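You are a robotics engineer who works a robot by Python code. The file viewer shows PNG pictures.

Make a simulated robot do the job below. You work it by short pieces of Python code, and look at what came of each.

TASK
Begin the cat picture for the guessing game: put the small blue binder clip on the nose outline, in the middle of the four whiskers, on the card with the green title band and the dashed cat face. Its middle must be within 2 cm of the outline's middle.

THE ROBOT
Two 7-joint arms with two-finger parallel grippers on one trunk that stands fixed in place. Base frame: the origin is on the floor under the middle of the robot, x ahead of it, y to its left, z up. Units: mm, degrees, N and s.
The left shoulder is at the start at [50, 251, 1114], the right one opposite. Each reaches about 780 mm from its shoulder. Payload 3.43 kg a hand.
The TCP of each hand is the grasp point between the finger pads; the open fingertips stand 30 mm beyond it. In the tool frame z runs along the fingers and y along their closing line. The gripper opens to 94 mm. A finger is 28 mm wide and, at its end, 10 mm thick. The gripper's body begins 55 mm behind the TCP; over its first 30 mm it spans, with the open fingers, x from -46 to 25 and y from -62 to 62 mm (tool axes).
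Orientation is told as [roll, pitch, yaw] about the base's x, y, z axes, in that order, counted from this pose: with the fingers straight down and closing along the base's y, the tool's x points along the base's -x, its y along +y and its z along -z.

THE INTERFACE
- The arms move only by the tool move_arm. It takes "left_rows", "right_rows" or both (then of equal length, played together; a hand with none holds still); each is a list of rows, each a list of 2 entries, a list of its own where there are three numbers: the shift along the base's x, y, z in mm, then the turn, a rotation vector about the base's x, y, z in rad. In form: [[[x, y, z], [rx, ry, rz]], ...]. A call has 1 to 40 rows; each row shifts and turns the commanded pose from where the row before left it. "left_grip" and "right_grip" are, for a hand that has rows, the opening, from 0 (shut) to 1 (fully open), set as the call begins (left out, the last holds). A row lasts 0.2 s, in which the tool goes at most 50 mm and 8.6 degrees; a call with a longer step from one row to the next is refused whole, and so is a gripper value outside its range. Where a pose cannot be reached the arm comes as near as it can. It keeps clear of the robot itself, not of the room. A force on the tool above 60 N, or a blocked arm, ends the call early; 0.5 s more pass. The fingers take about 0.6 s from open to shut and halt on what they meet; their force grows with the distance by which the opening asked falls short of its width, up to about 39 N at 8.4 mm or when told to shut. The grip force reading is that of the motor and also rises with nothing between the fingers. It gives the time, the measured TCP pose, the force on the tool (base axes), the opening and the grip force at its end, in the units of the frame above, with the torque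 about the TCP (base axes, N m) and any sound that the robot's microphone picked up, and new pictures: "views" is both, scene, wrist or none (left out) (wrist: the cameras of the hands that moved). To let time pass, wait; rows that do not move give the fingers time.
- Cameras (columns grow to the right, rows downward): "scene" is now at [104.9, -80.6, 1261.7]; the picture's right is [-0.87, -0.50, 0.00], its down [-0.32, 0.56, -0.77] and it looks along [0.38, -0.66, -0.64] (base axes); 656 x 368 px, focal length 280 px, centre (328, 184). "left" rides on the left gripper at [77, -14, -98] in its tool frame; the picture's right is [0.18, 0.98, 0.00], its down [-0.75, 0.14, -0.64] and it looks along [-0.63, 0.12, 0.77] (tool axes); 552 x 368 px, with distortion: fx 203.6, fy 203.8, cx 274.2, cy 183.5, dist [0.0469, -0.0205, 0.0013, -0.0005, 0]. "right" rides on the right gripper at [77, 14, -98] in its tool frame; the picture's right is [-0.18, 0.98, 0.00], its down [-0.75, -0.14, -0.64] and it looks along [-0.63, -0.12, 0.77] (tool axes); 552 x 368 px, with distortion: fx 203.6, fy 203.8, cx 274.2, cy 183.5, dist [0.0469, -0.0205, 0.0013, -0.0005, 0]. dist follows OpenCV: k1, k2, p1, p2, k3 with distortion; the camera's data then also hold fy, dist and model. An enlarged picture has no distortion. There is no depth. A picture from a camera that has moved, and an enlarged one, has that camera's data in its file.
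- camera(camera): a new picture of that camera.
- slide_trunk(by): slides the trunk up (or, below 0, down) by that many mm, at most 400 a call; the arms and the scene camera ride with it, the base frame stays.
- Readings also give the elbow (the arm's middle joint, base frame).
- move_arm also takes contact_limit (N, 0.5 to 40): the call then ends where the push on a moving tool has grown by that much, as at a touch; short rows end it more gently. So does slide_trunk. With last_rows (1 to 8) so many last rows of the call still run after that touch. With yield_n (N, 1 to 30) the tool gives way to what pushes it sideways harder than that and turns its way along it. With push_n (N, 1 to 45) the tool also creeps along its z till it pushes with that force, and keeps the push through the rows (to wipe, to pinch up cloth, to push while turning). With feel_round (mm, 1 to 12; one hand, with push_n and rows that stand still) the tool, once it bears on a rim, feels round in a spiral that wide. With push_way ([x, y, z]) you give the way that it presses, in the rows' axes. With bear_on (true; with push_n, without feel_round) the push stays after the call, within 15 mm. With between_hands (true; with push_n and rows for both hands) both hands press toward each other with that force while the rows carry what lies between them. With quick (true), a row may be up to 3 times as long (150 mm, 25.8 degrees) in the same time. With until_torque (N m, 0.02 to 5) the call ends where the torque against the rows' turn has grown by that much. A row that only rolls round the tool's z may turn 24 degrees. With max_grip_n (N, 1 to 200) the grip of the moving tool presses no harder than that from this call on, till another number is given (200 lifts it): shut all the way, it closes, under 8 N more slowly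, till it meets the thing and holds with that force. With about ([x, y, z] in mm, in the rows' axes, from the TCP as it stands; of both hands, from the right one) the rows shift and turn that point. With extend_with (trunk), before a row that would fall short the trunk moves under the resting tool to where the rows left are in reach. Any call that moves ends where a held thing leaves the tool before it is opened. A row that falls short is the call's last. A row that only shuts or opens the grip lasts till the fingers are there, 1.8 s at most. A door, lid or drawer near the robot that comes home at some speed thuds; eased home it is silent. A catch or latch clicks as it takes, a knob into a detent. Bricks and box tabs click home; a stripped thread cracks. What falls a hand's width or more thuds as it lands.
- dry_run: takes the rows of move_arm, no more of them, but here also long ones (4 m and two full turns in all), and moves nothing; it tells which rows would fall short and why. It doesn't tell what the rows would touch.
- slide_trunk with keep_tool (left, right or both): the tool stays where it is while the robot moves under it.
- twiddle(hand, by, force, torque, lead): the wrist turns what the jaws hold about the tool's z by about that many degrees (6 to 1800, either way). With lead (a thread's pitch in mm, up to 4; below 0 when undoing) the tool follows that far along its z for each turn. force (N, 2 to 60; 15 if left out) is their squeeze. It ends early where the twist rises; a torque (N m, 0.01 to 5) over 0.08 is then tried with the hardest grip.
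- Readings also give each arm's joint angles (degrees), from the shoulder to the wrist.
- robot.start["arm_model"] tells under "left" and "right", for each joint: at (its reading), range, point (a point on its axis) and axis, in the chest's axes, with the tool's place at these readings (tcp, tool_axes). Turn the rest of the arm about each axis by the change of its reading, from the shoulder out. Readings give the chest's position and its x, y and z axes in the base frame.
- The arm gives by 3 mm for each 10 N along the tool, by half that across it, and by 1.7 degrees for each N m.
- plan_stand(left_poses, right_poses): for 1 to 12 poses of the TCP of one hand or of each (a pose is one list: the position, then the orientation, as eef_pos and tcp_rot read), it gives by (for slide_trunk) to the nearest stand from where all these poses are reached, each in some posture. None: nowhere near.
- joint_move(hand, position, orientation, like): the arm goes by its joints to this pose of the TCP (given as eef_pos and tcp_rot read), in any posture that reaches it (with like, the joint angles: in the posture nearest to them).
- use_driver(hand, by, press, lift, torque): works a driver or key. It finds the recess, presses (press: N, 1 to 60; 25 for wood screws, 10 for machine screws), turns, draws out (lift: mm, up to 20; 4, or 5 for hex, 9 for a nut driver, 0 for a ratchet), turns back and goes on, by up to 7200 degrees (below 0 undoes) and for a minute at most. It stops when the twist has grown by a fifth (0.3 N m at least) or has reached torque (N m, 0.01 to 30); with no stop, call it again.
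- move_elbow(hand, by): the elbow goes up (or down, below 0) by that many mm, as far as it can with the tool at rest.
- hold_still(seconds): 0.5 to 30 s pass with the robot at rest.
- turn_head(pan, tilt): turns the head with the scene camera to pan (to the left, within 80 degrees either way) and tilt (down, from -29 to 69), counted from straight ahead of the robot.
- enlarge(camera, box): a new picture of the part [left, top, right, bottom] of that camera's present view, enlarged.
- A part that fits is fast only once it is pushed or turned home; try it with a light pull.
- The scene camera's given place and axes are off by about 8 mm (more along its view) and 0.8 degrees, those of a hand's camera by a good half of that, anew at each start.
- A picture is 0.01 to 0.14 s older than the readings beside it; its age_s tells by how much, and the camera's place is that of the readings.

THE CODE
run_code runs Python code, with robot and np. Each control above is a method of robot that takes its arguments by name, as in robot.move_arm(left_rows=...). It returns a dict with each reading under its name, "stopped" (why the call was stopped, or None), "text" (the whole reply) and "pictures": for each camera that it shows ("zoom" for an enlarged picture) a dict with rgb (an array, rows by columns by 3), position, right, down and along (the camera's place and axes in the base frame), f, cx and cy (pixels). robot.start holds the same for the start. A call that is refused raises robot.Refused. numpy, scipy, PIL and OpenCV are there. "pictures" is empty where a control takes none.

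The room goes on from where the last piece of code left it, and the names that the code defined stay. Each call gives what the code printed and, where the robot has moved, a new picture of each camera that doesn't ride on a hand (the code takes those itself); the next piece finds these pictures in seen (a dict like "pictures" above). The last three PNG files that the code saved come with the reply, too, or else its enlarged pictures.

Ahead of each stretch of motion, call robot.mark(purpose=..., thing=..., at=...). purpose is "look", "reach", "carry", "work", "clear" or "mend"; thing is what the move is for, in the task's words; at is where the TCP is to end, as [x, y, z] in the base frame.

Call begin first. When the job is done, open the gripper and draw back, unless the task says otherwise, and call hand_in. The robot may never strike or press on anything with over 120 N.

Request:
begin()

```text
The code runs in /workdir/runs/start0.
time: 0.0
left_eef_pos: [398.4, -59.8, 1034.6]
left_tcp_rot: [0.1, 0.0, 0.1]
left_contact_force: [-0.3, 0.0, -0.3]
left_ft_torque: [-0.03, 0.02, 0.01]
left_finger_gap: 94.1
left_finger_force: 0.0
left_joint angles: [113.2, -2.5, -96.8, 77.9, -65.6, 87.6, -101.5]
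left_elbow: [322.9, 220.1, 1229.0]
right_eef_pos: [310.1, -410.1, 1030.7]
right_tcp_rot: [0.1, 0.0, 0.1]
right_contact_force: [-0.9, 1.1, 0.1]
right_ft_torque: [-0.01, -0.01, -0.01]
right_finger_gap: 93.9
right_finger_force: 0.1
right_joint angles: [38.8, 83.8, -12.8, 121.3, 99.9, -114.8, 36.2]
right_elbow: [88.0, -547.4, 1096.2]
trunk travel left (down, up): [-330.0, 102.0]
chest position: [-0.3, 0.3, 1113.8]
chest axes: [[1.0, 0.0002, 0.0], [-0.0002, 1.0, 0.0], [0.0, 0.0, 1.0]]
head pan, tilt: [-60.1, 40.0]
at 0 s; pictures: scene
```

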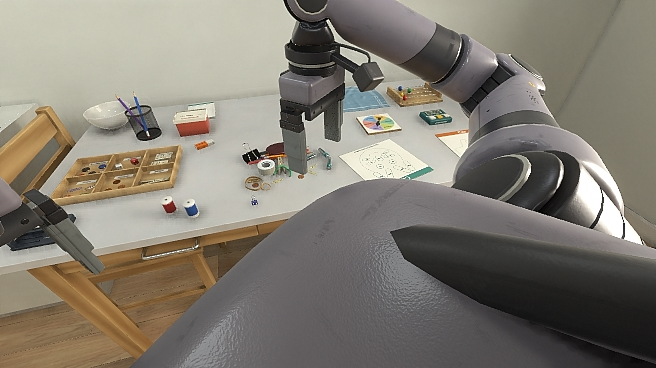

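```python
from PIL import Image
import cv2
def save(p,name): Image.fromarray(np.asarray(p['rgb']).astype(np.uint8)).save(name)
def info(p): print({k:(np.round(v,4).tolist() if k not in('model',) else v) for k,v in p.items() if k!='rgb'}, p['rgb'].shape)
s0=robot.start['pictures']['scene']; info(s0)
z1=robot.enlarge(camera='scene',box=[225,125,345,215])['pictures']['zoom']; save(z1,'z1.png'); info(z1)
z2=robot.enlarge(camera='scene',box=[325,100,485,200])['pictures']['zoom']; save(z2,'z2.png'); info(z2)
r0=robot.camera(camera='right')['pictures']['right']; save(r0,'r0.png'); info(r0)
print(robot.start.keys())
```

```text
{'position': [104.9, -80.6, 1261.7], 'right': [-0.8666, -0.4989, 0.0], 'down': [-0.3205, 0.5568, -0.7663], 'along': [0.3823, -0.6641, -0.6425], 'f': 280.4, 'cx': 328.0, 'cy': 184.0, 'age_s': 0.036} (368, 656, 3)
{'position': [104.9, -80.6, 1261.7], 'right': [-0.8666, -0.4989, 0.0], 'down': [-0.3205, 0.5568, -0.7663], 'along': [0.3823, -0.6641, -0.6425], 'f': 1146.7, 'cx': 503.8, 'cy': 241.2, 'age_s': 0.036} (368, 656, 3)
{'position': [104.9, -80.6, 1261.7], 'right': [-0.8666, -0.4989, 0.0], 'down': [-0.3205, 0.5568, -0.7663], 'along': [0.3823, -0.6641, -0.6425], 'f': 1032.0, 'cx': 44.6, 'cy': 309.1, 'age_s': 0.036} (368, 656, 3)
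{'position': [232.1, -394.7, 1130.3], 'right': [0.1828, 0.9832, 0.0017], 'down': [0.753, -0.1411, 0.6427], 'along': [0.6322, -0.1162, -0.7661], 'f': 203.6, 'cx': 274.2, 'cy': 183.5, 'fy': 203.8, 'dist': [0.0469, -0.0205, 0.0013, -0.0005, 0.0], 'model': 'radial', 'age_s': 0.053} (368, 552, 3)
dict_keys(['stopped', 'text', 'time', 'left_eef_pos', 'left_tcp_rot', 'left_contact_force', 'left_ft_torque', 'left_finger_gap', 'left_finger_force', 'left_joint angles', 'left_elbow', 'right_eef_pos', 'right_tcp_rot', 'right_contact_force', 'right_ft_torque', 'right_finger_gap', 'right_finger_force', 'right_joint angles', 'right_elbow', 'trunk travel left (down, up)', 'chest position', 'chest axes', 'head pan, tilt', 'pictures', 'arm_model'])
at 0 s; pictures: z1.png, z2.png, r0.png
```

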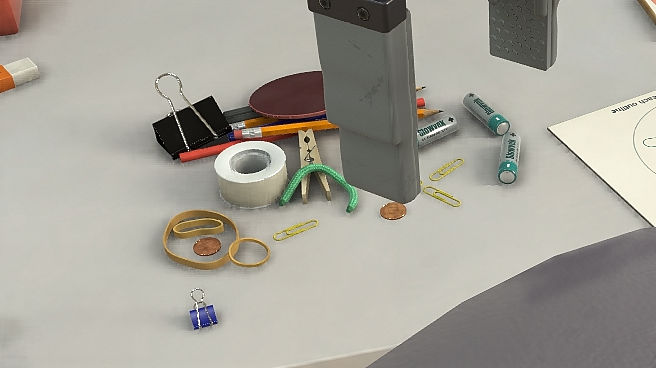

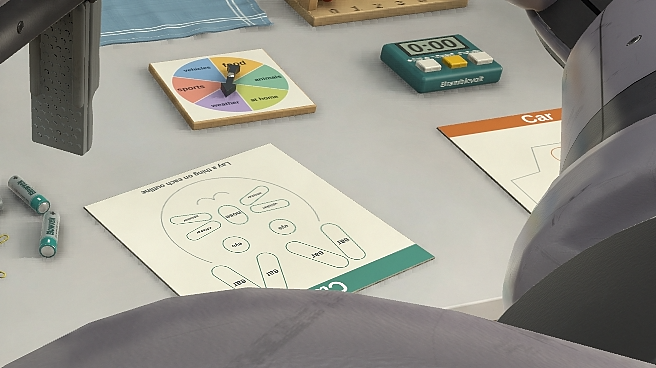

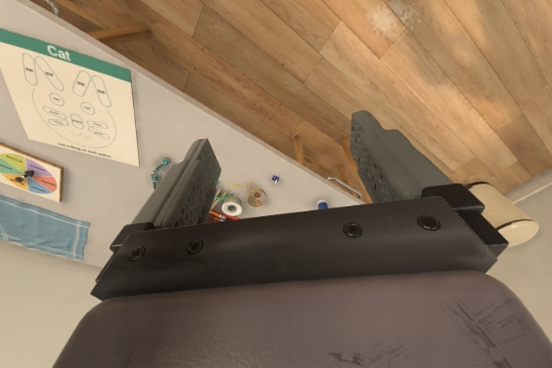

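```python
zc=robot.enlarge(camera='scene',box=[234,190,274,214])['pictures']['zoom']; save(zc,'z1.png'); info(zc)
zrc=robot.enlarge(camera='right',box=[246,160,306,200])['pictures']['zoom']; save(zrc,'z2.png'); info(zrc)
zrk=robot.enlarge(camera='right',box=[0,20,200,180])['pictures']['zoom']; save(zrk,'z3.png'); info(zrk)
```

```text
{'position': [104.9, -80.6, 1261.7], 'right': [-0.8666, -0.4989, 0.0], 'down': [-0.3205, 0.5568, -0.7663], 'along': [0.3823, -0.6641, -0.6425], 'f': 4300.0, 'cx': 1462.7, 'cy': -92.0, 'age_s': 0.036} (368, 656, 3)
{'position': [232.1, -394.7, 1130.3], 'right': [0.1828, 0.9832, 0.0017], 'down': [0.753, -0.1411, 0.6427], 'along': [0.6322, -0.1162, -0.7661], 'f': 1874.2, 'cx': 259.1, 'cy': 218.2, 'age_s': 0.053} (372, 552, 3)
{'position': [232.1, -394.7, 1130.3], 'right': [0.1828, 0.9832, 0.0017], 'down': [0.753, -0.1411, 0.6427], 'along': [0.6322, -0.1162, -0.7661], 'f': 466.0, 'cx': 671.4, 'cy': 380.2, 'age_s': 0.053} (372, 552, 3)
at 0 s; pictures: z1.png, z2.png, z3.png
```

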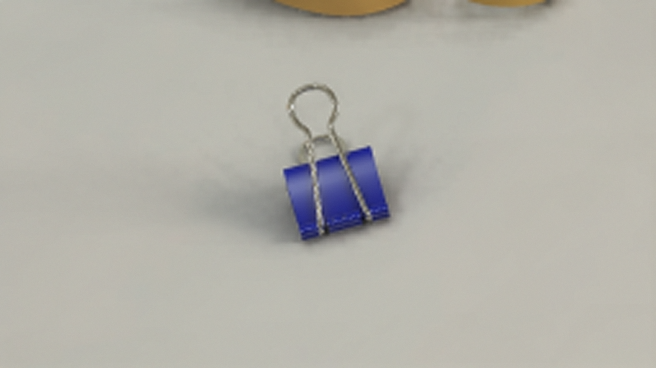

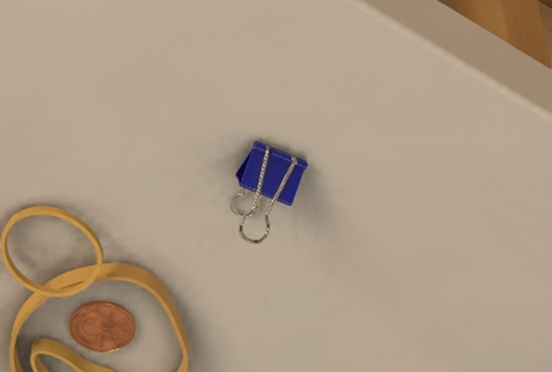

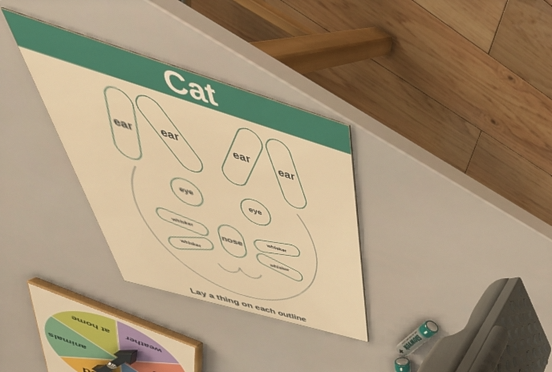

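```python
def ray(p,u,v):
    if 'dist' in p and p.get('dist') is not None:
        K=np.array([[p['f'],0,p['cx']],[0,p['fy'],p['cy']],[0,0,1.]])
        x,y=cv2.undistortPoints(np.array([[[u,v]]],float),K,np.array(p['dist'],float))[0,0]
    else:
        x=(u-p['cx'])/p['f']; y=(v-p['cy'])/p['f']
    d=np.array(p['along'])+x*np.array(p['right'])+y*np.array(p['down'])
    return np.array(p['position'],float),d/np.linalg.norm(d)
def tri(*obs):
    A=np.zeros((3,3));b=np.zeros(3);R=[]
    for p,u,v in obs:
        o,d=ray(p,u,v);M=np.eye(3)-np.outer(d,d);A+=M;b+=M@o;R.append((o,M))
    X=np.linalg.solve(A,b)
    return np.round(X,1),[round(float(np.linalg.norm(M@(X-o))),1) for o,M in R]
def onz(p,u,v,z):
    o,d=ray(p,u,v);return np.round(o+d*(z-o[2])/d[2],1)
print('nose',tri((z2,232,215),(zrk,232,241)))
print('card corner',tri((z2,84,207),(zrk,368,341)))
print('card corner',tri((z2,271,143),(zrk,126,280)))
print('card corner',tri((z2,435,258),(zrk,2,8)))
print('clip lip a',tri((zc,303,239),(zrc,308,163)))
print('clip lip b',tri((zc,389,215),(zrc,254,141)))
print('clip top a',tri((zc,284,169),(zrc,292,206)))
print('clip top b',tri((zc,371,146),(zrc,239,186)))
print('loop top',tri((zc,312,84),(zrc,253,242)))
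print('coin',tri((z1,207,246),(zrc,102,326)))
zn=robot.enlarge(camera='scene',box=[365,143,411,173])['pictures']['zoom']; save(zn,'z1.png')
zrn=robot.enlarge(camera='right',box=[42,95,112,145])['pictures']['zoom']; save(zrn,'z2.png')
l0=robot.camera(camera='left')['pictures']['left']; save(l0,'z3.png')
```

```text
nose (array([ 318.9, -761.4,  778.2]), [0.8, 0.8])
card corner (array([ 432.4, -721.2,  769.9]), [2.8, 2.8])
card corner (array([ 326.1, -857. ,  793.2]), [2.1, 2.1])
card corner (array([ 164.1, -802.8,  763.4]), [2.4, 2.4])
clip lip a (array([ 535.5, -436.9,  747. ]), [2.5, 2.5])
clip lip b (array([ 527.3, -449.5,  745.7]), [2.9, 2.9])
clip top a (array([ 542.8, -442.5,  755.1]), [2.7, 2.7])
clip top b (array([ 534.3, -454.9,  754.3]), [2.8, 2.8])
loop top (array([ 543.6, -453.1,  766. ]), [2.6, 2.6])
coin (array([ 583.5, -503.9,  746.7]), [3.0, 3.0])
at 0 s; pictures: z1.png, z2.png, z3.png
```

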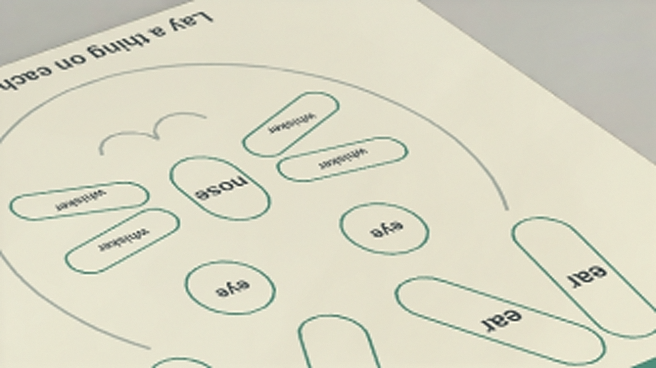

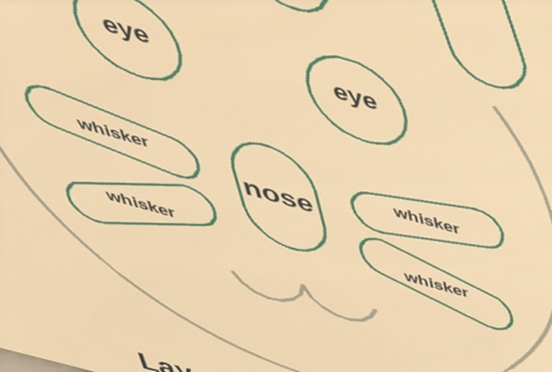

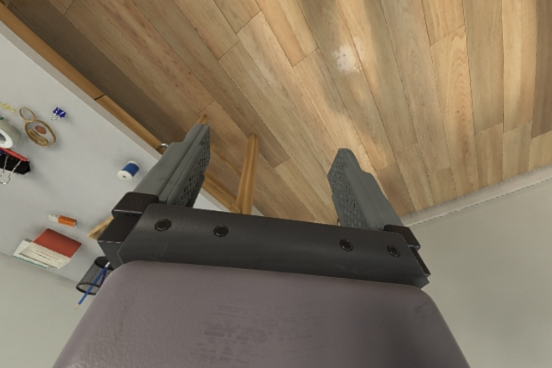

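```python
zlc=robot.enlarge(camera='left',box=[0,85,100,155])['pictures']['zoom']; save(zlc,'z1.png'); info(zlc)
zrp=robot.enlarge(camera='right',box=[205,155,345,225])['pictures']['zoom']; save(zrp,'z2.png'); info(zrp)
zlp=robot.enlarge(camera='left',box=[0,80,160,260])['pictures']['zoom']; save(zlp,'z3.png'); info(zlp)
print(robot.start['arm_model']['right'])
```

```text
{'position': [322.0, -73.6, 1133.2], 'right': [-0.1853, 0.9827, -0.0003], 'down': [0.7547, 0.1425, 0.6404], 'along': [0.6293, 0.1184, -0.7681], 'f': 1086.3, 'cx': 1451.5, 'cy': 521.5, 'age_s': 0.054} (372, 552, 3)
{'position': [232.1, -394.7, 1130.3], 'right': [0.1828, 0.9832, 0.0017], 'down': [0.753, -0.1411, 0.6427], 'along': [0.6322, -0.1162, -0.7661], 'f': 806.9, 'cx': 272.7, 'cy': 160.5, 'age_s': 0.053} (372, 552, 3)
{'position': [322.0, -73.6, 1133.2], 'right': [-0.1853, 0.9827, -0.0003], 'down': [0.7547, 0.1425, 0.6404], 'along': [0.6293, 0.1184, -0.7681], 'f': 426.4, 'cx': 614.4, 'cy': 215.2, 'age_s': 0.054} (372, 552, 3)
{'at': [38.79, 83.83, -12.77, 121.28, 99.94, -114.78, 36.18], 'range': [[-66.0, 170.0], [-23.0, 147.0], [-147.0, 147.0], [2.0, 144.0], [-164.0, 164.0], [-115.0, 115.0], [-172.0, 172.0]], 'point': [[50.0, -186.7, 0.0], [50.0, -251.1, 0.0], [56.0, -339.9, -7.5], [88.0, -546.5, -16.1], [166.0, -513.8, 25.6], [309.4, -408.8, 107.7], [309.4, -408.8, 52.7]], 'axis': [[0.0, -1.0, 0.0], [-0.7795, 0.0, -0.6264], [0.0673, -0.9942, -0.0837], [-0.435, -0.1047, 0.8943], [0.7325, 0.5365, 0.4191], [0.5909, -0.8067, 0.0], [0.0, 0.0, -1.0]], 'slides': [False, False, False, False, False, False, False], 'tcp': [309.4, -408.8, -82.3], 'tool_axes': [[-1.0, -0.0008, 0.0], [-0.0008, 1.0, 0.0], [0.0, 0.0, -1.0]]}
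at 0 s; pictures: z1.png, z2.png, z3.png
```

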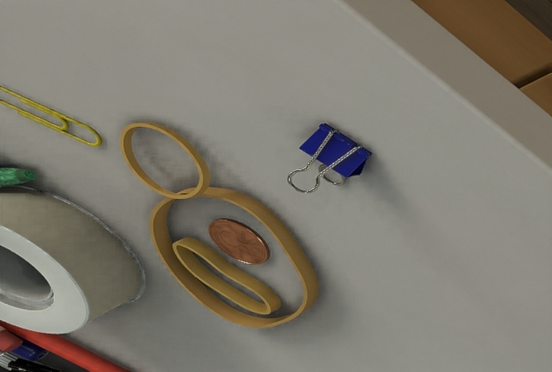

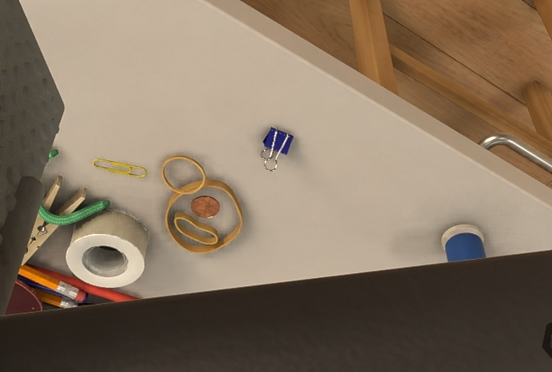

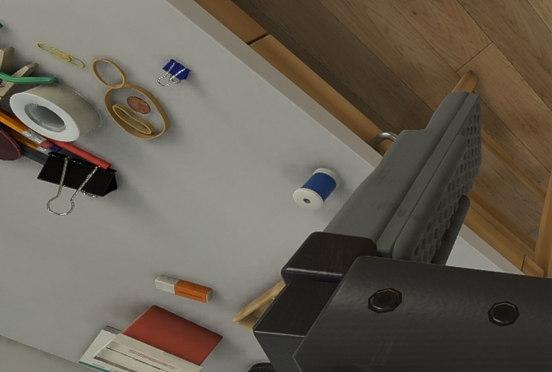

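```python
pts={'lipa':((zc,303,239),(zrc,308,163),(zlc,372,153)),
'lipb':((zc,389,215),(zrc,254,141),(zlc,323,123)),
'topa':((zc,284,169),(zrc,292,206),(zlc,348,178)),
'topb':((zc,371,146),(zrc,239,186),(zlc,299,148)),
'loop':((zc,312,84),(zrc,253,242),(zlc,294,188)),
'coin':((z1,207,246),(zrc,102,326),(zlc,240,241))}
for k,o in pts.items(): print(k,'RL',tri(o[1],o[2]),'all',tri(*o))
for z in (745,750,755,760,765):
    print(z,'nose',onz(zn,220,188,z),onz(zrn,278,196,z))
    c=[onz(zrk,*uv,z) for uv in [(368,341),(126,280),(2,8),(350,125)]]
    print('  ',c,[np.linalg.norm(c[i]-c[(i+1)%4]).round(1) for i in range(4)])
    c=[onz(z2,*uv,z) for uv in [(84,207),(271,143),(435,258)]]
    print('  ',c,[np.linalg.norm(c[i]-c[(i+1)]).round(1) for i in range(2)])
```

```text
lipa RL (array([ 545.2, -438.9,  734.3]), [2.3, 2.3]) all (array([ 544. , -439.5,  737.7]), [3.9, 3.7, 2.6])
lipb RL (array([ 536.3, -452.1,  733.4]), [2.7, 2.7]) all (array([ 535.3, -452.4,  736.8]), [3.8, 4.2, 2.5])
topa RL (array([ 552.9, -444.8,  741.9]), [2.3, 2.3]) all (array([ 551.6, -445.3,  745.5]), [4.2, 3.8, 2.6])
topb RL (array([ 544. , -457.6,  741.4]), [2.4, 2.4]) all (array([ 542.9, -458.1,  744.8]), [4.0, 3.9, 2.5])
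loop RL (array([ 554.5, -455.8,  752.4]), [2.1, 2.1]) all (array([ 553.2, -456.4,  755.8]), [4.3, 3.6, 2.7])
coin RL (array([ 595.7, -508.5,  731.4]), [1.9, 1.9]) all (array([ 594.4, -508.8,  735.3]), [4.7, 3.8, 2.5])
745 nose [ 333.7 -808.4  745. ] [ 326.4 -796.7  745. ]
   [array([ 443.1, -744. ,  745. ]), array([ 341.1, -920.4,  745. ]), array([ 162.4, -820.3,  745. ]), array([ 264.4, -641.5,  745. ])] [np.float64(203.8), np.float64(204.8), np.float64(205.8), np.float64(206.0)]
   [array([ 452.2, -753.7,  745. ]), array([ 347.5, -939.7,  745. ]), array([ 165. , -833.1,  745. ])] [np.float64(213.4), np.float64(211.4)]
750 nose [ 331.5 -801.3  750. ] [ 325.2 -791.5  750. ]
   [array([ 440.4, -739.4,  750. ]), array([ 339.7, -913.6,  750. ]), array([ 163.3, -814.7,  750. ]), array([ 264. , -638.3,  750. ])] [np.float64(201.2), np.float64(202.2), np.float64(203.1), np.float64(203.3)]
   [array([ 448.9, -747.2,  750. ]), array([ 345.2, -931.4,  750. ]), array([ 164.4, -825.8,  750. ])] [np.float64(211.4), np.float64(209.4)]
755 nose [ 329.3 -794.3  755. ] [ 323.9 -786.3  755. ]
   [array([ 437.7, -734.9,  755. ]), array([ 338.3, -906.8,  755. ]), array([ 164.2, -809.2,  755. ]), array([ 263.5, -635.1,  755. ])] [np.float64(198.6), np.float64(199.6), np.float64(200.4), np.float64(200.8)]
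   [array([ 445.5, -740.7,  755. ]), array([ 342.8, -923. ,  755. ]), array([ 163.9, -818.5,  755. ])] [np.float64(209.2), np.float64(207.2)]
760 nose [ 327.  -787.2  760. ] [ 322.7 -781.1  760. ]
   [array([ 434.9, -730.4,  760. ]), array([ 336.8, -900. ,  760. ]), array([ 165.1, -803.7,  760. ]), array([ 263.1, -631.9,  760. ])] [np.float64(195.9), np.float64(196.9), np.float64(197.8), np.float64(198.0)]
   [array([ 442.1, -734.2,  760. ]), array([ 340.5, -914.7,  760. ]), array([ 163.3, -811.2,  760. ])] [np.float64(207.1), np.float64(205.2)]
765 nose [ 324.8 -780.2  765. ] [ 321.5 -775.8  765. ]
   [array([ 432.2, -725.8,  765. ]), array([ 335.4, -893.1,  765. ]), array([ 166. , -798.2,  765. ]), array([ 262.7, -628.7,  765. ])] [np.float64(193.3), np.float64(194.2), np.float64(195.1), np.float64(195.3)]
   [array([ 438.8, -727.7,  765. ]), array([ 338.1, -906.4,  765. ]), array([ 162.7, -803.9,  765. ])] [np.float64(205.1), np.float64(203.2)]
at 0 s; pictures: none, as the robot has not moved
```

```python
from scipy.spatial.transform import Rotation as Ro
R0=np.diag([-1.,1,-1])
def Rm(rpy): return Ro.from_euler('xyz',rpy,degrees=True)
def seg(p0,r0,p1,r1): return [list(map(float,np.array(p1)-np.array(p0))),list(map(float,(Rm(r1)*Rm(r0).inv()).as_rotvec()))]
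P0=robot.start['right_eef_pos'];O0=robot.start['right_tcp_rot']
def dry(wps,p=None,o=None):
    p=P0 if p is None else p;o=O0 if o is None else o;rows=[]
    for q,r in wps: rows.append(seg(p,o,q,r));p,o=q,r
    print(robot.dry_run(right_rows=rows)['text']);print('--')
dry([([543,-449,850],[0,0,-34]),([543,-449,768],[0,0,-34]),([543,-449,850],[0,0,-34]),([328,-802,850],[0,0,-30]),([328,-802,770],[0,0,-30])])
print(robot.plan_stand(right_poses=[[543,-449,768,0,0,-34],[328,-802,770,0,0,-30]])['text'])
```

```text
right hand would fall short: row 4, 5 (row 4: the arm is stretched; short by 71.0 mm and 0.0 degrees; no clear posture reaches the last pose from here; with extend_with the robot looks for a place from which the rows are in reach)
--
by: None
at 0 s; pictures: scene
```

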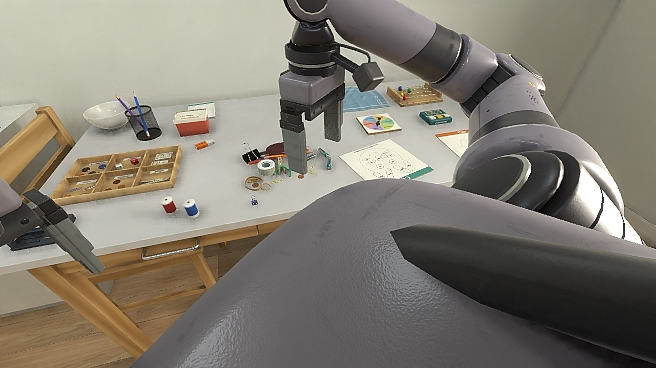

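```python
def tcp_for(tip,rpy,off=(0,0,27)): return np.array(tip,float)-Rm(rpy).as_matrix()@R0@np.array(off,float)
for t in (15,20,25,30):
  for yw in (-30,-45,-60):
    g=[0,-t,-34];pl=[0,-t,yw]
    G=tcp_for([543,-449,743],g);Q=tcp_for([328,-804,744],pl)
    print(t,yw,G.round(),Q.round())
    dry([(G+[0,0,80],g),(G,g),(G+[0,0,70],g),(Q+[0,0,60],pl),(Q,pl)])
zf=robot.enlarge(camera='scene',box=[265,95,355,180])['pictures']['zoom']; save(zf,'z1.png')
zf2=robot.enlarge(camera='scene',box=[20,190,140,285])['pictures']['zoom']; save(zf2,'z2.png')
zf3=robot.enlarge(camera='right',box=[140,90,460,240])['pictures']['zoom']; save(zf3,'z3.png')
```

```text
15 -30 [ 537. -445.  769.] [ 322. -801.  770.]
right hand would fall short: row 5 (row 5: the arm is stretched; short by 16.0 mm and 0.0 degrees; the last pose is in reach with the trunk moved by -50.0 mm; with extend_with the robot looks for a place from which the rows are in reach)
--
15 -45 [ 537. -445.  769.] [ 323. -799.  770.]
every row is in reach
--
15 -60 [ 537. -445.  769.] [ 325. -798.  770.]
every row is in reach
--
20 -30 [ 535. -444.  768.] [ 320. -799.  769.]
every row is in reach
--
20 -45 [ 535. -444.  768.] [ 321. -797.  769.]
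every row is in reach
--
20 -60 [ 535. -444.  768.] [ 323. -796.  769.]
every row is in reach
--
25 -30 [ 534. -443.  767.] [ 318. -798.  768.]
every row is in reach
--
25 -45 [ 534. -443.  767.] [ 320. -796.  768.]
every row is in reach
--
25 -60 [ 534. -443.  767.] [ 322. -794.  768.]
every row is in reach
--
30 -30 [ 532. -441.  766.] [ 316. -797.  767.]
every row is in reach
--
30 -45 [ 532. -441.  766.] [ 318. -794.  767.]
every row is in reach
--
30 -60 [ 532. -441.  766.] [ 321. -792.  767.]
every row is in reach
--
at 0 s; pictures: scene, z1.png, z2.png, z3.png
```

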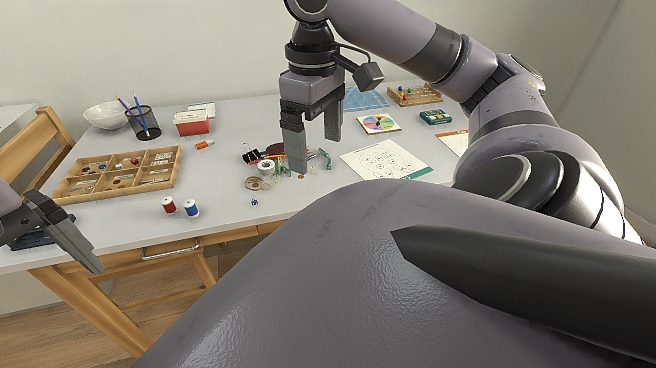

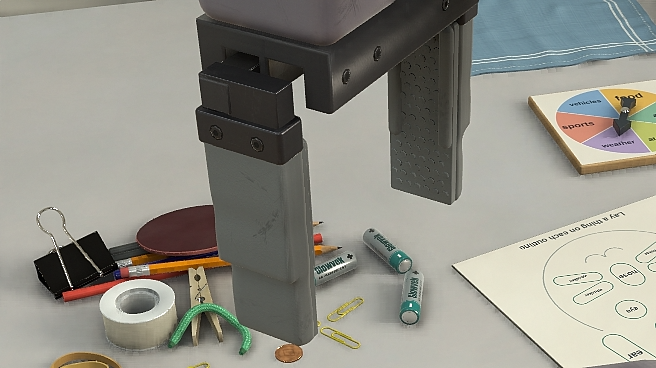

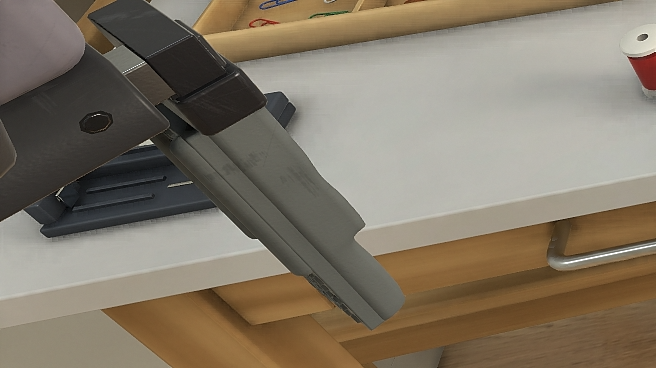

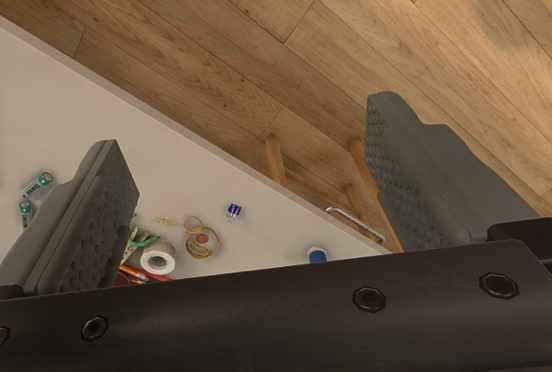

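```python
def toolR(rpy): return Rm(rpy).as_matrix()@R0
def to_tool(o,d,P,O): R=toolR(O);return R.T@(o-np.array(P)),R.T@d
for uv,y in [((116,139),-47),((139,195),-47),((368,95),47),((364,158),47)]:
    o,d=to_tool(*ray(zf3,*uv),P0,O0); print(o.round(1),(o+d*(y-o[1])/d[1]).round(1),(o+d*(30-o[2])/d[2]).round(1))
def ease(n):
    t=np.linspace(0,1,n+1);return t*t*(3-2*t)
def path_rows(ctrl,o0,o1,n):
    from math import comb
    ctrl=np.array(ctrl,float);m=len(ctrl)-1;s=ease(n)
    P=np.array([sum(comb(m,i)*t**i*(1-t)**(m-i)*ctrl[i] for i in range(m+1)) for t in s])
    rv=(Rm(o1)*Rm(o0).inv()).as_rotvec()
    return [[(P[i+1]-P[i]).tolist(),(rv*(s[i+1]-s[i])).tolist()] for i in range(n)]
g=[0,-20,-34]
G=tcp_for([543,-449,743],g)
zt=toolR(g)[:,2]
H=G-zt*70
print(G,H)
rows=path_rows([P0,H-zt*90,H],O0,g,12)
print(max(np.linalg.norm(r[0]) for r in rows),max(np.degrees(np.linalg.norm(r[1])) for r in rows))
t=robot.dry_run(right_rows=rows)['text'];print(t)
if 'every row' in t:
    robot.mark(purpose='reach',thing='small blue binder clip',at=H.tolist())
    m1=robot.move_arm(right_rows=rows,right_grip=0.42,views='wrist');print(m1['text'])
    r1=robot.camera(camera='right')['pictures']['right'];save(r1,'z1.png')
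    r1z=robot.enlarge(camera='right',box=[190,60,370,180])['pictures']['zoom'];save(r1z,'z2.png')
```

```text
[ 78.   15.7 -99.6] [ 15.3 -47.   40.6] [ 20.1 -42.2  30. ]
[ 78.   15.7 -99.6] [-13.9 -47.   39.1] [ -7.9 -42.9  30. ]
[ 78.   15.7 -99.6] [32.1 47.   2.5] [19.8 55.4 30. ]
[ 78.   15.7 -99.6] [10.7 47.   3. ] [-7.  55.2 30. ]
[ 535.34421617 -443.8361086   768.37170076] [ 515.49588771 -430.44824201  834.15018422]
39.01020135539573 4.879003316969776
every row is in reach
time: 2.9
left_eef_pos: [398.4, -59.9, 1034.6]
left_tcp_rot: [0.1, 0.0, 0.1]
left_contact_force: [0.2, 0.0, 1.3]
left_ft_torque: [0.02, -0.02, 0.01]
left_finger_gap: 94.1
left_finger_force: 0.0
left_joint angles: [113.3, -2.5, -96.8, 77.9, -65.6, 87.7, -101.5]
left_elbow: [322.9, 220.1, 1229.0]
right_eef_pos: [514.1, -429.8, 834.5]
right_tcp_rot: [0.2, -19.9, -34.1]
right_contact_force: [-0.7, -0.5, -0.3]
right_ft_torque: [0.02, 0.01, 0.02]
right_finger_gap: 38.7
right_finger_force: 0.0
right_joint angles: [44.5, 55.0, -43.8, 89.0, 49.1, -84.3, 56.7]
right_elbow: [187.1, -489.4, 996.2]
right joints allow a turn about the tool's z of: [190.0, -240.0]
trunk travel left (down, up): [-330.0, 102.0]
chest position: [-0.3, 0.3, 1113.5]
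chest axes: [[1.0, 0.0, 0.0], [0.0, 1.0, 0.0], [0.0, 0.0, 1.0]]
head pan, tilt: [-60.1, 40.0]
at 3 s; pictures: scene, z1.png, z2.png
```

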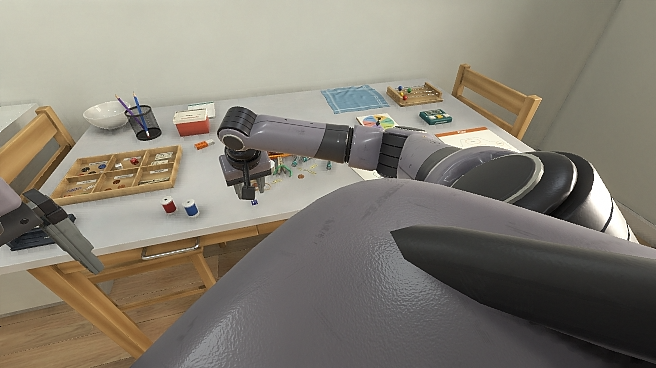

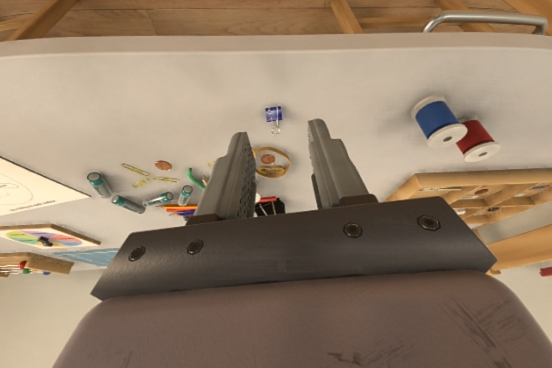

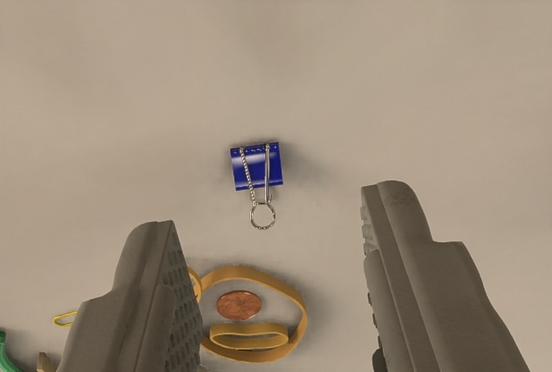

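```python
r1c=robot.enlarge(camera='right',box=[232,95,328,159])['pictures']['zoom'];info(r1c)
def up(p,name,k=2): Image.fromarray(np.asarray(p['rgb']).astype(np.uint8)).resize((p['rgb'].shape[1]*k,p['rgb'].shape[0]*k),Image.LANCZOS).save(name)
up(r1c,'z1.png')
r1d=robot.enlarge(camera='right',box=[70,125,320,225])['pictures']['zoom'];info(r1d);up(r1d,'z2.png')
up(zf3,'z3.png')
```

```text
{'position': [434.0, -357.4, 901.7], 'right': [0.6932, 0.7178, 0.0658], 'down': [0.326, -0.3936, 0.8595], 'along': [0.6428, -0.5743, -0.5068], 'f': 1174.4, 'cx': 242.4, 'cy': 509.8, 'age_s': 0.051} (372, 552, 3)
{'position': [434.0, -357.4, 901.7], 'right': [0.6932, 0.7178, 0.0658], 'down': [0.326, -0.3936, 0.8595], 'along': [0.6428, -0.5743, -0.5068], 'f': 459.7, 'cx': 448.6, 'cy': 205.1, 'age_s': 0.051} (372, 552, 3)
at 3 s; pictures: z1.png, z2.png, z3.png
```

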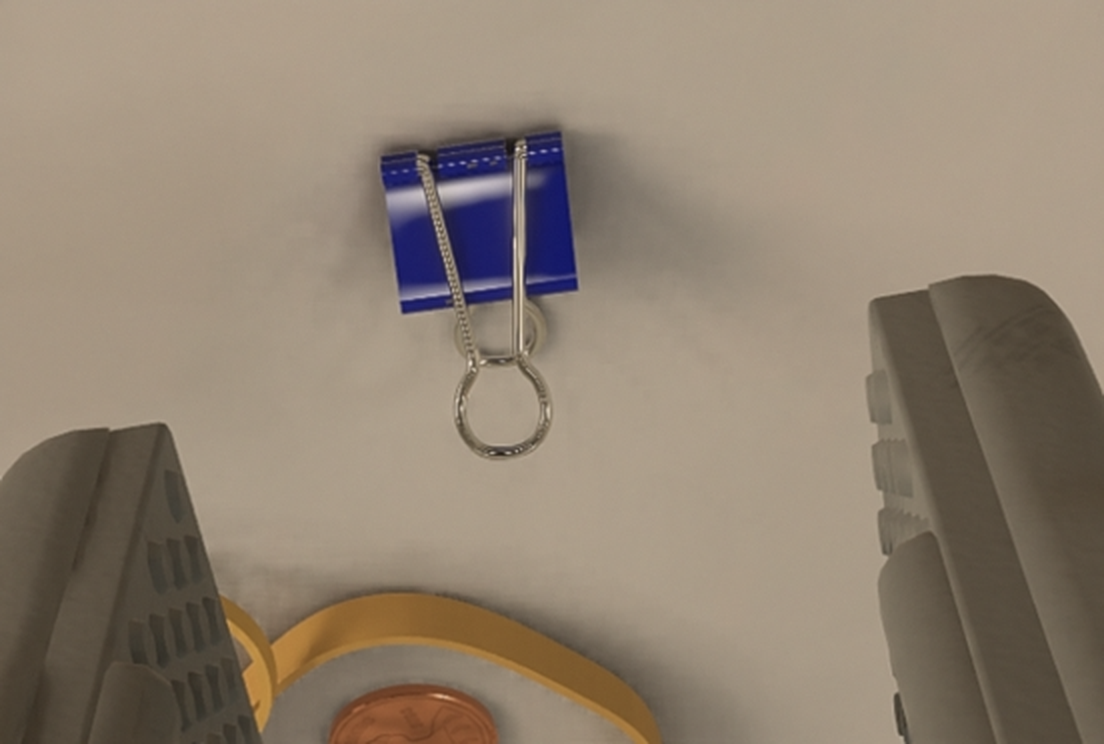

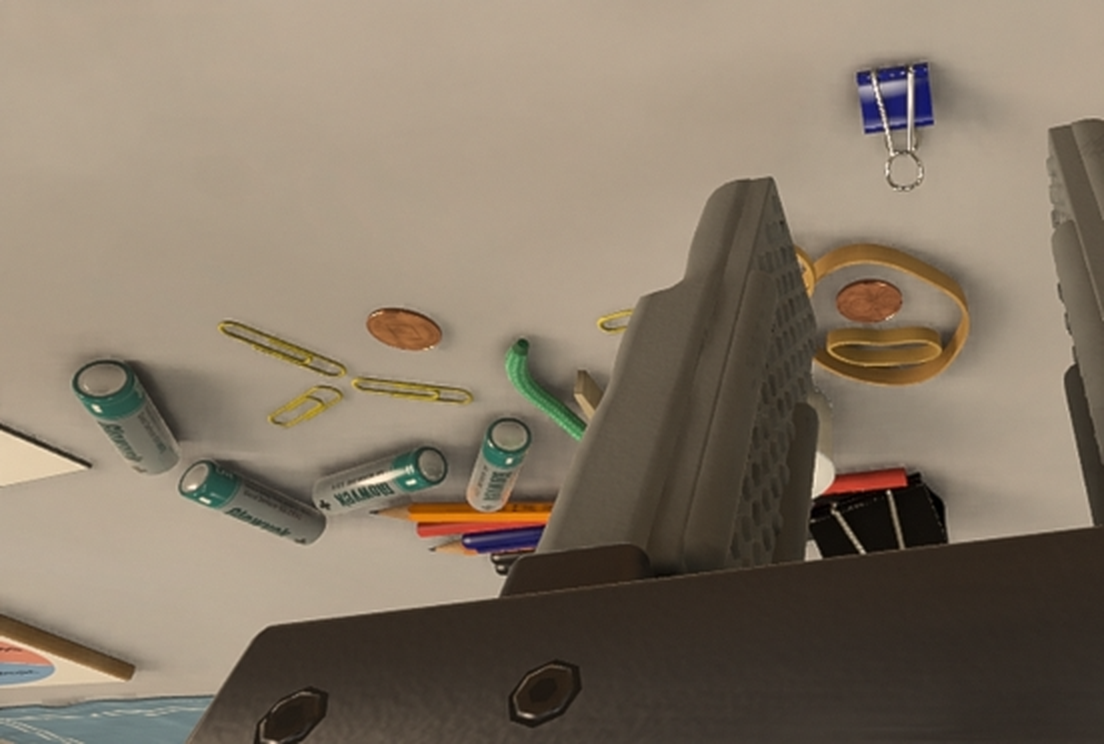

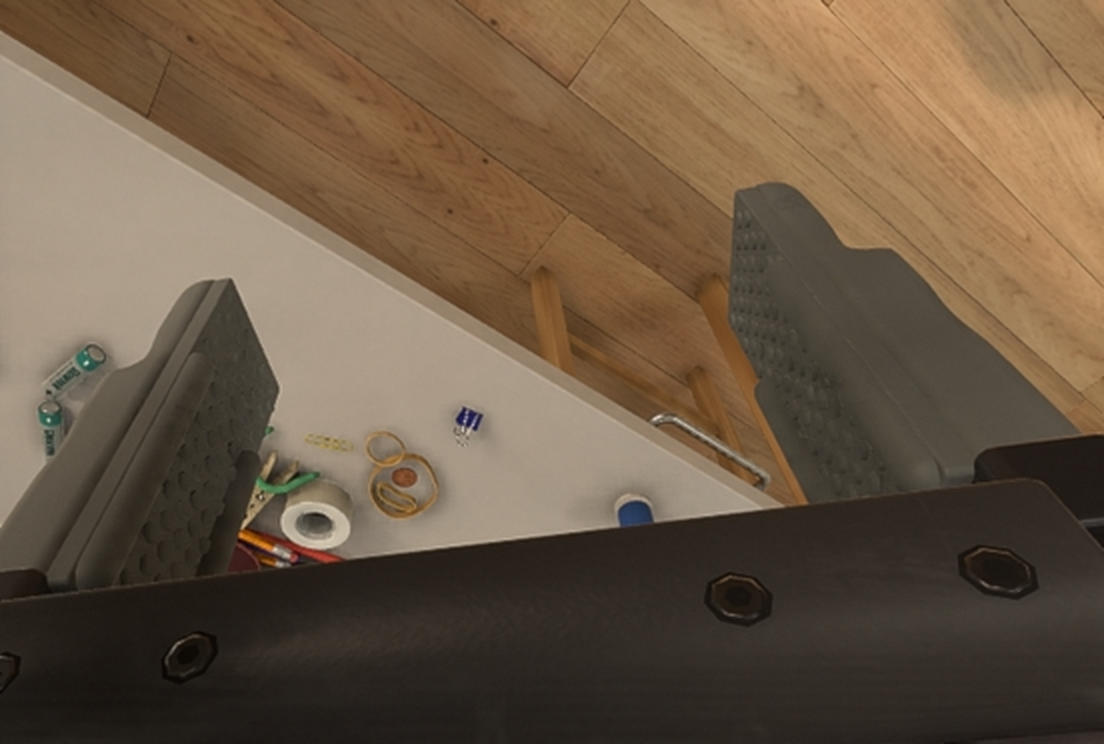

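```python
from scipy.optimize import least_squares
def camRt(p,c):
    R=np.array([p['right'],p['down'],p['along']],float).T
    U,_,Vt=np.linalg.svd(R);R=U@Vt
    return R@Ro.from_rotvec(c[3:]).as_matrix(),np.array(p['position'],float)+R@c[:3]
def proj(p,c,X):
    R,t=camRt(p,c);q=R.T@(np.array(X)-t);return np.array([p['cx']+p['f']*q[0]/q[2],p['cy']+p['f']*q[1]/q[2]])
P1=np.array(m1['right_eef_pos']);O1=m1['right_tcp_rot']
obs={ # name: [(cam,pic,u,v)]
'lipa':[(0,zc,303,239),(1,zrc,308,163),(2,zlc,372,153),(1,r1c,562/2,141/2)],
'lipb':[(0,zc,389,215),(1,zrc,254,141),(2,zlc,323,123),(1,r1c,381/2,166/2)],
'topa':[(0,zc,284,169),(1,zrc,292,206),(2,zlc,348,178),(1,r1c,578/2,289/2)],
'topb':[(0,zc,371,146),(1,zrc,239,186),(2,zlc,299,148),(1,r1c,402/2,313/2)],
'loop':[(0,zc,313,106),(1,zrc,254,227),(2,zlc,303,180),(1,r1c,503/2,408/2)],
'coin':[(0,z1,207,246),(1,zrc,102,326),(2,zlc,240,241),(1,r1d,869/2,301/2)],
'coin2':[(0,z1,393,210),(1,r1d,404/2,330/2)],
'c0':[(0,z2,84,207),(1,zrk,368,341),(1,r1d,91/2,468/2)],
'c1':[(0,z2,271,143),(1,zrk,126,280)],
'c2':[(0,z2,435,258),(1,zrk,2,8)],
'nose':[(0,zn,220,188),(1,zrn,278,196)],
}
plane={'coin':1.5,'coin2':1.5,'c0':1,'c1':1,'c2':1,'nose':1}
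fing=[(zf3,P0,O0,93.9,1,-1,231/2,278/2),(zf3,P0,O0,93.9,-1,-1,279/2,388/2),(zf3,P0,O0,93.9,1,1,735/2,192/2),(zf3,P0,O0,93.9,-1,1,729/2,320/2),
(r1c,P1,O1,38.7,1,-1,166/2,423/2),(r1c,P1,O1,38.7,1,1,869/2,300/2)]
def solve():
    names=list(obs)
    x0=np.concatenate([np.zeros(18),[738,13,0.5,0]]+[tri(*[(p,u,v) for c,p,u,v in obs[n]])[0] for n in names])
    def res(x):
        C=x[:18].reshape(3,6);zT,w,e,dz=x[18:22];X=x[22:].reshape(-1,3);r=[]
        for i,(st,sr) in enumerate([(7,.7),(4,.4),(4,.4)]): r+=list(C[i,:3]/st)+list(np.degrees(C[i,3:])/sr)
        for n,Xi in zip(names,X):
            for c,p,u,v in obs[n]:
                s=np.hypot(1.0,p['f']*0.0015);r+=list((proj(p,C[c],Xi)-[u,v])/s)
            if n in plane: r.append((Xi[2]-zT-plane[n])/0.4)
        for p,P,O,gap,sx,sy,u,v in fing:
            Xi=np.array(P)+toolR(O)@[sx*w,sy*(gap/2+e),30+dz]
            r+=list((proj(p,C[1],Xi)-[u,v])/np.hypot(1,p['f']*0.003))
        r+=[(w-13)/1.5,(e-.5)/1,dz/0.7]
        return np.array(r)
    s=least_squares(res,x0,x_scale='jac');x=s.x;sd=np.sqrt(np.diag(np.linalg.inv(s.jac.T@s.jac)))
    C=x[:18].reshape(3,6);print('cost',s.cost,len(s.fun),len(x),'max',np.abs(s.fun).max())
    print(np.c_[C[:,:3],np.degrees(C[:,3:])].round(2));print('zT,w,e,dz',x[18:22].round(2),sd[18:22].round(2))
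    X=dict(zip(names,x[22:].reshape(-1,3)))
    for i,n in enumerate(names): print(n,X[n].round(1),sd[22+3*i:25+3*i].round(1))
    return C,x[18:22],X
C,par,X=solve()
wd=(X['lipa']-X['lipb']+X['topa']-X['topb'])/2;print(wd,np.linalg.norm(wd),np.degrees(np.arctan2(wd[1],wd[0]))-90)
```

```text
cost 9.615769633168998 109 55 max 1.5121615145929612
[[ 4.270e+00 -3.030e+00  1.059e+01 -2.500e-01 -2.000e-01  2.400e-01]
 [-4.190e+00  5.200e+00  6.050e+00  1.000e-02 -2.800e-01 -1.400e-01]
 [-2.410e+00 -7.100e-01 -3.030e+00  7.000e-02 -5.200e-01  4.000e-02]]
zT,w,e,dz [ 7.3993e+02  1.3630e+01  1.3200e+00 -6.0000e-02] [1.69 0.3  0.42 0.68]
lipa [ 542.2 -445.6  741. ] [1.4 1.2 2.1]
lipb [ 533.  -457.9  740.9] [1.3 1.3 2.1]
topa [ 549.5 -451.2  748.8] [1.4 1.3 2. ]
topb [ 540.3 -463.3  748.8] [1.4 1.4 2. ]
loop [ 549.3 -460.7  755.7] [1.4 1.3 2. ]
coin [ 589.8 -512.2  741.3] [1.4 1.4 1.7]
coin2 [ 499.1 -609.2  741.4] [1.  2.1 1.7]
c0 [ 452.4 -756.7  741. ] [1.1 2.3 1.7]
c1 [ 348.3 -935.9  740.9] [1.9 3.3 1.7]
c2 [ 167.4 -833.3  740.9] [1.9 2.7 1.7]
nose [ 333.7 -809.4  740.9] [1.5 2.3 1.7]
[ 9.18699227 12.21756997  0.05286972] 15.286354637482768 -36.941307514548114
at 3 s; pictures: none, as the robot has not moved
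```

```python
np.set_printoptions(suppress=True)
g=[0,-20,-37]
u=np.array([np.cos(np.radians(-37)),np.sin(np.radians(-37)),0])
lip=(X['lipa']+X['lipb'])/2
corner=lip+1.5*u;corner[2]=par[0]+0.7
G=tcp_for(corner,g,(13.6,0,30));zt=toolR(g)[:,2]
H2=G-zt*11
print(G,H2)
cmdP=H.copy();cmdO=[0,-20,-34]
rows=path_rows([cmdP,H2-zt*25,H2],cmdO,g,5)
robot.mark(purpose='reach',thing='small blue binder clip',at=G.tolist())
m2=robot.move_arm(right_rows=rows);cmdP=H2.copy();cmdO=g
def show(m): print({k:m[k] for k in m if k.startswith('right_') or k in('stopped','time','chest position')})
show(m2)
r2c=robot.enlarge(camera='right',box=[225,100,345,180])['pictures']['zoom'];up(r2c,'z1.png')
for n in ['lipa','lipb','topa','topb','loop']: print(n,(2*proj(r2c,C[1],X[n])).round())
```

```text
[ 540.85122375 -454.16379444  773.46812341] [ 537.84658    -451.89963298  783.80474224]
{'stopped': None, 'time': 4.4, 'right_eef_pos': [537.2, -450.8, 784.6], 'right_tcp_rot': [-0.1, -20.1, -37.0], 'right_contact_force': [-0.2, 0.3, -0.3], 'right_ft_torque': [-0.02, 0.02, -0.01], 'right_finger_gap': 38.7, 'right_finger_force': 0.1, 'right_joint angles': [44.2, 49.4, -45.2, 75.6, 45.3, -77.0, 53.8], 'right_elbow': [205.0, -469.7, 975.9], 'chest position': [-0.3, 0.3, 1113.5]}
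lipa [569. 156.]
lipb [370. 191.]
topa [591. 316.]
topb [399. 348.]
loop [510. 447.]
at 4 s; pictures: scene, z1.png
```

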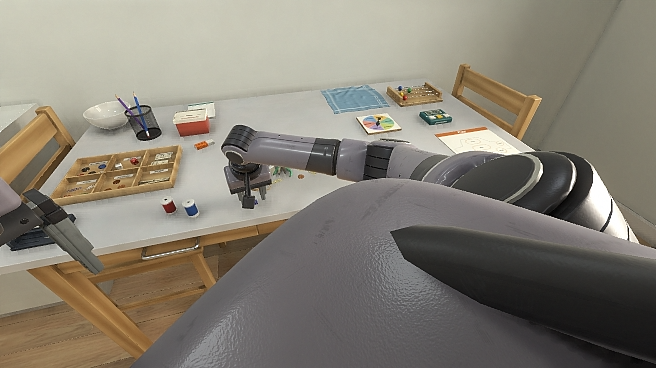

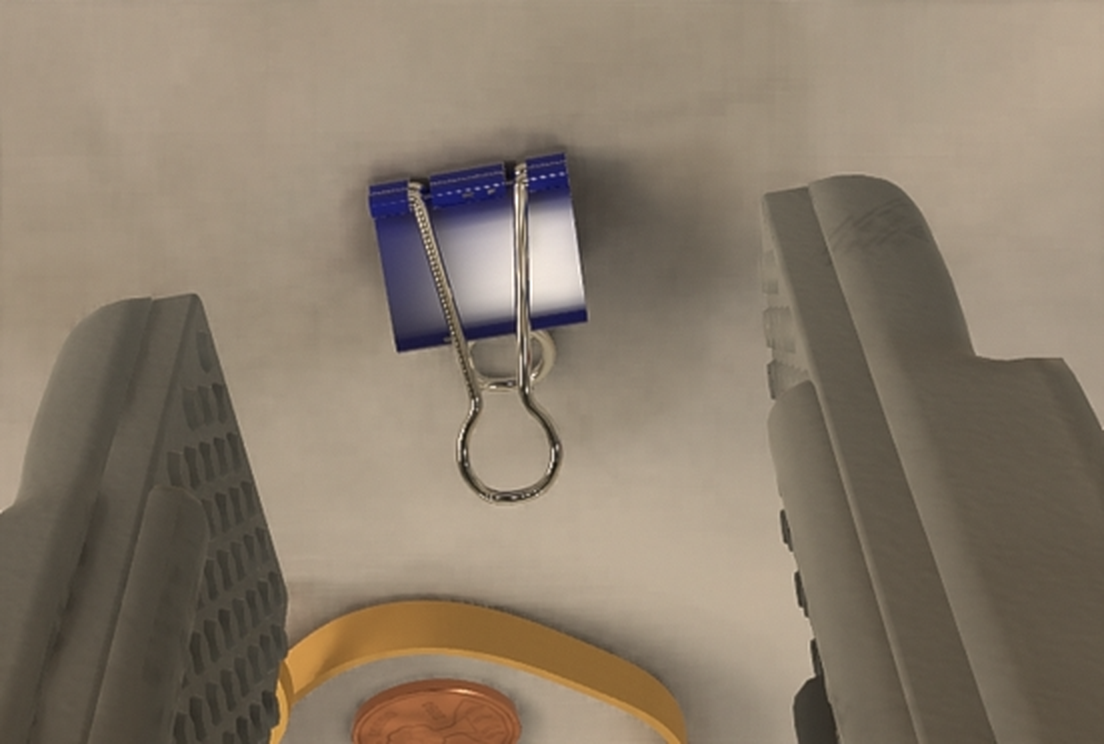

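```python
for n,uv in {'lipa':(567,163),'lipb':(369,194),'topa':(587,321),'topb':(397,352),'loop':(509,451)}.items(): obs[n].append((1,r2c,uv[0]/2,uv[1]/2))
C,par,X=solve()
lip=(X['lipa']+X['lipb'])/2
corner=lip+1.0*u;corner[2]=par[0]+0.6
G=tcp_for(corner,g,(13.6,0,30))
d=G-np.array(m2['right_eef_pos']);print(G,d)
m3=robot.move_arm(right_rows=[[(d*f).tolist(),[0,0,0]] for f in (.35,.3,.2,.15)],contact_limit=4)
show(m3)
r3c=robot.enlarge(camera='right',box=[225,100,345,180])['pictures']['zoom'];up(r3c,'z1.png')
```

```text
cost 11.03119189857011 119 55 max 1.723879600409379
[[ 4.26 -3.02 12.07 -0.22 -0.23  0.18]
 [-4.04  4.84  6.79 -0.07 -0.3  -0.24]
 [-3.08 -0.81 -3.02  0.09 -0.51  0.02]]
zT,w,e,dz [740.42  13.57   1.16   0.01] [1.6  0.3  0.39 0.68]
lipa [ 542.  -445.7  741.7] [1.3 1.1 1.9]
lipb [ 532.9 -457.8  741.5] [1.2 1.2 1.9]
topa [ 549.2 -451.2  749.3] [1.4 1.2 1.8]
topb [ 540.1 -463.1  749.4] [1.3 1.3 1.8]
loop [ 549.1 -460.6  756.3] [1.3 1.2 1.7]
coin [ 589.6 -512.1  741.8] [1.4 1.4 1.6]
coin2 [ 499.4 -608.8  741.9] [0.9 2.  1.6]
c0 [ 453.  -756.4  741.5] [1.  2.  1.6]
c1 [ 349.4 -935.8  741.4] [1.7 2.8 1.7]
c2 [ 168.7 -833.1  741.4] [1.4 2.2 1.7]
nose [ 334.6 -809.2  741.4] [1.2 1.9 1.7]
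[ 540.25385464 -453.84269326  773.85952079] [  3.05385464  -3.04269326 -10.74047921]
{'stopped': None, 'time': 5.6, 'right_eef_pos': [539.2, -453.8, 775.6], 'right_tcp_rot': [0.0, -20.1, -37.0], 'right_contact_force': [0.6, -0.8, -0.2], 'right_ft_torque': [0.01, 0.0, 0.0], 'right_finger_gap': 38.7, 'right_finger_force': 0.2, 'right_joint angles': [44.0, 48.5, -45.3, 73.1, 45.0, -75.3, 52.7], 'right_elbow': [205.8, -465.4, 973.0], 'chest position': [-0.3, 0.3, 1113.5]}
at 6 s; pictures: scene, z1.png
```

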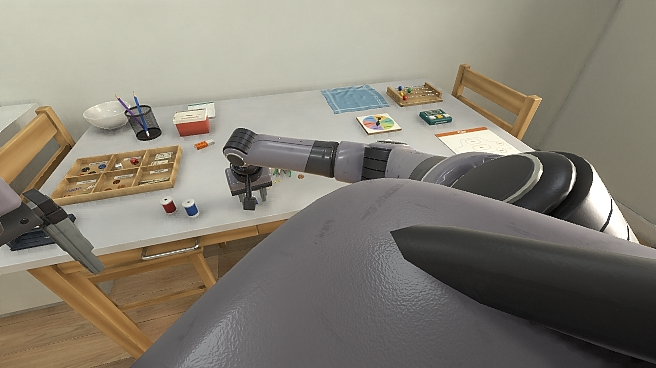

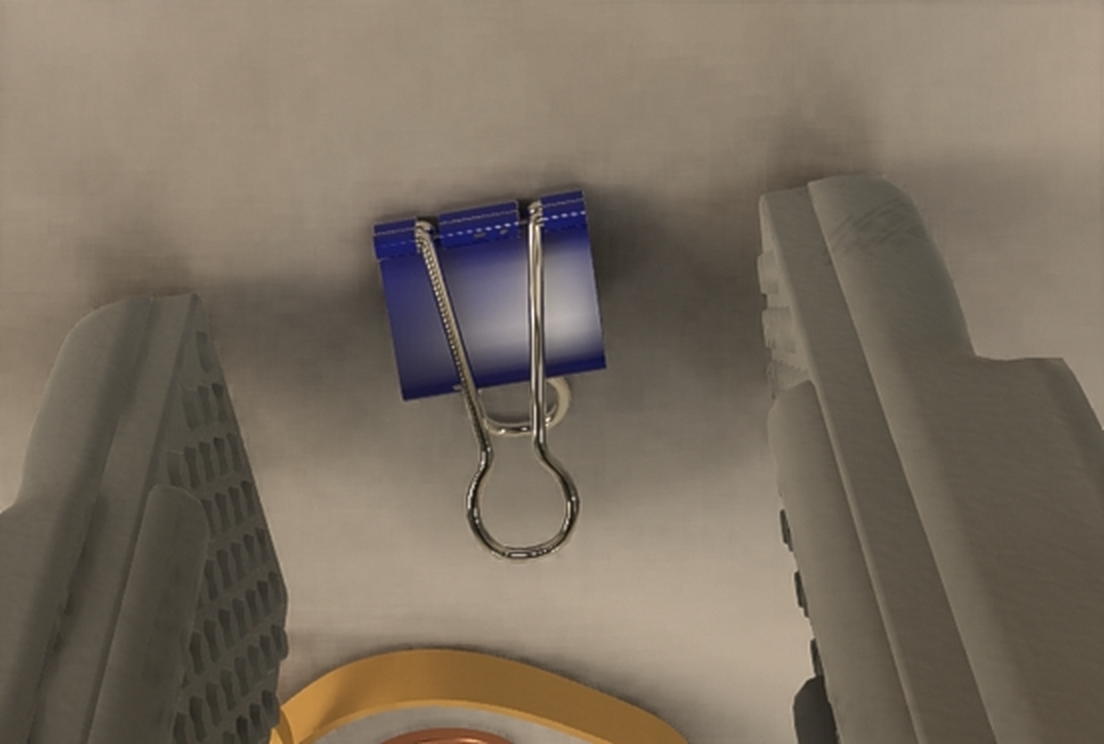

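```python
Z=[[0,0,0],[0,0,0]]
m4=robot.move_arm(right_rows=[[[0.3,0,-1.2],[0,0,0]]]+[Z]*5,right_grip=0,max_grip_n=16)
show(m4)
r4c=robot.enlarge(camera='right',box=[225,100,345,180])['pictures']['zoom'];up(r4c,'z1.png')
```

```text
{'stopped': None, 'time': 7.2, 'right_eef_pos': [540.2, -454.2, 773.8], 'right_tcp_rot': [0.0, -20.1, -37.0], 'right_contact_force': [-0.2, -0.3, -0.9], 'right_mean force': [-0.05, -0.21, -0.02], 'right_ft_torque': [0.0, 0.01, 0.05], 'right_finger_gap': 14.8, 'right_finger_force': 14.5, 'right_joint angles': [43.9, 48.4, -45.3, 72.9, 44.9, -75.1, 52.7], 'right_elbow': [205.9, -466.3, 975.2], 'chest position': [-0.3, 0.3, 1113.5]}
at 7 s; pictures: scene, z1.png
```

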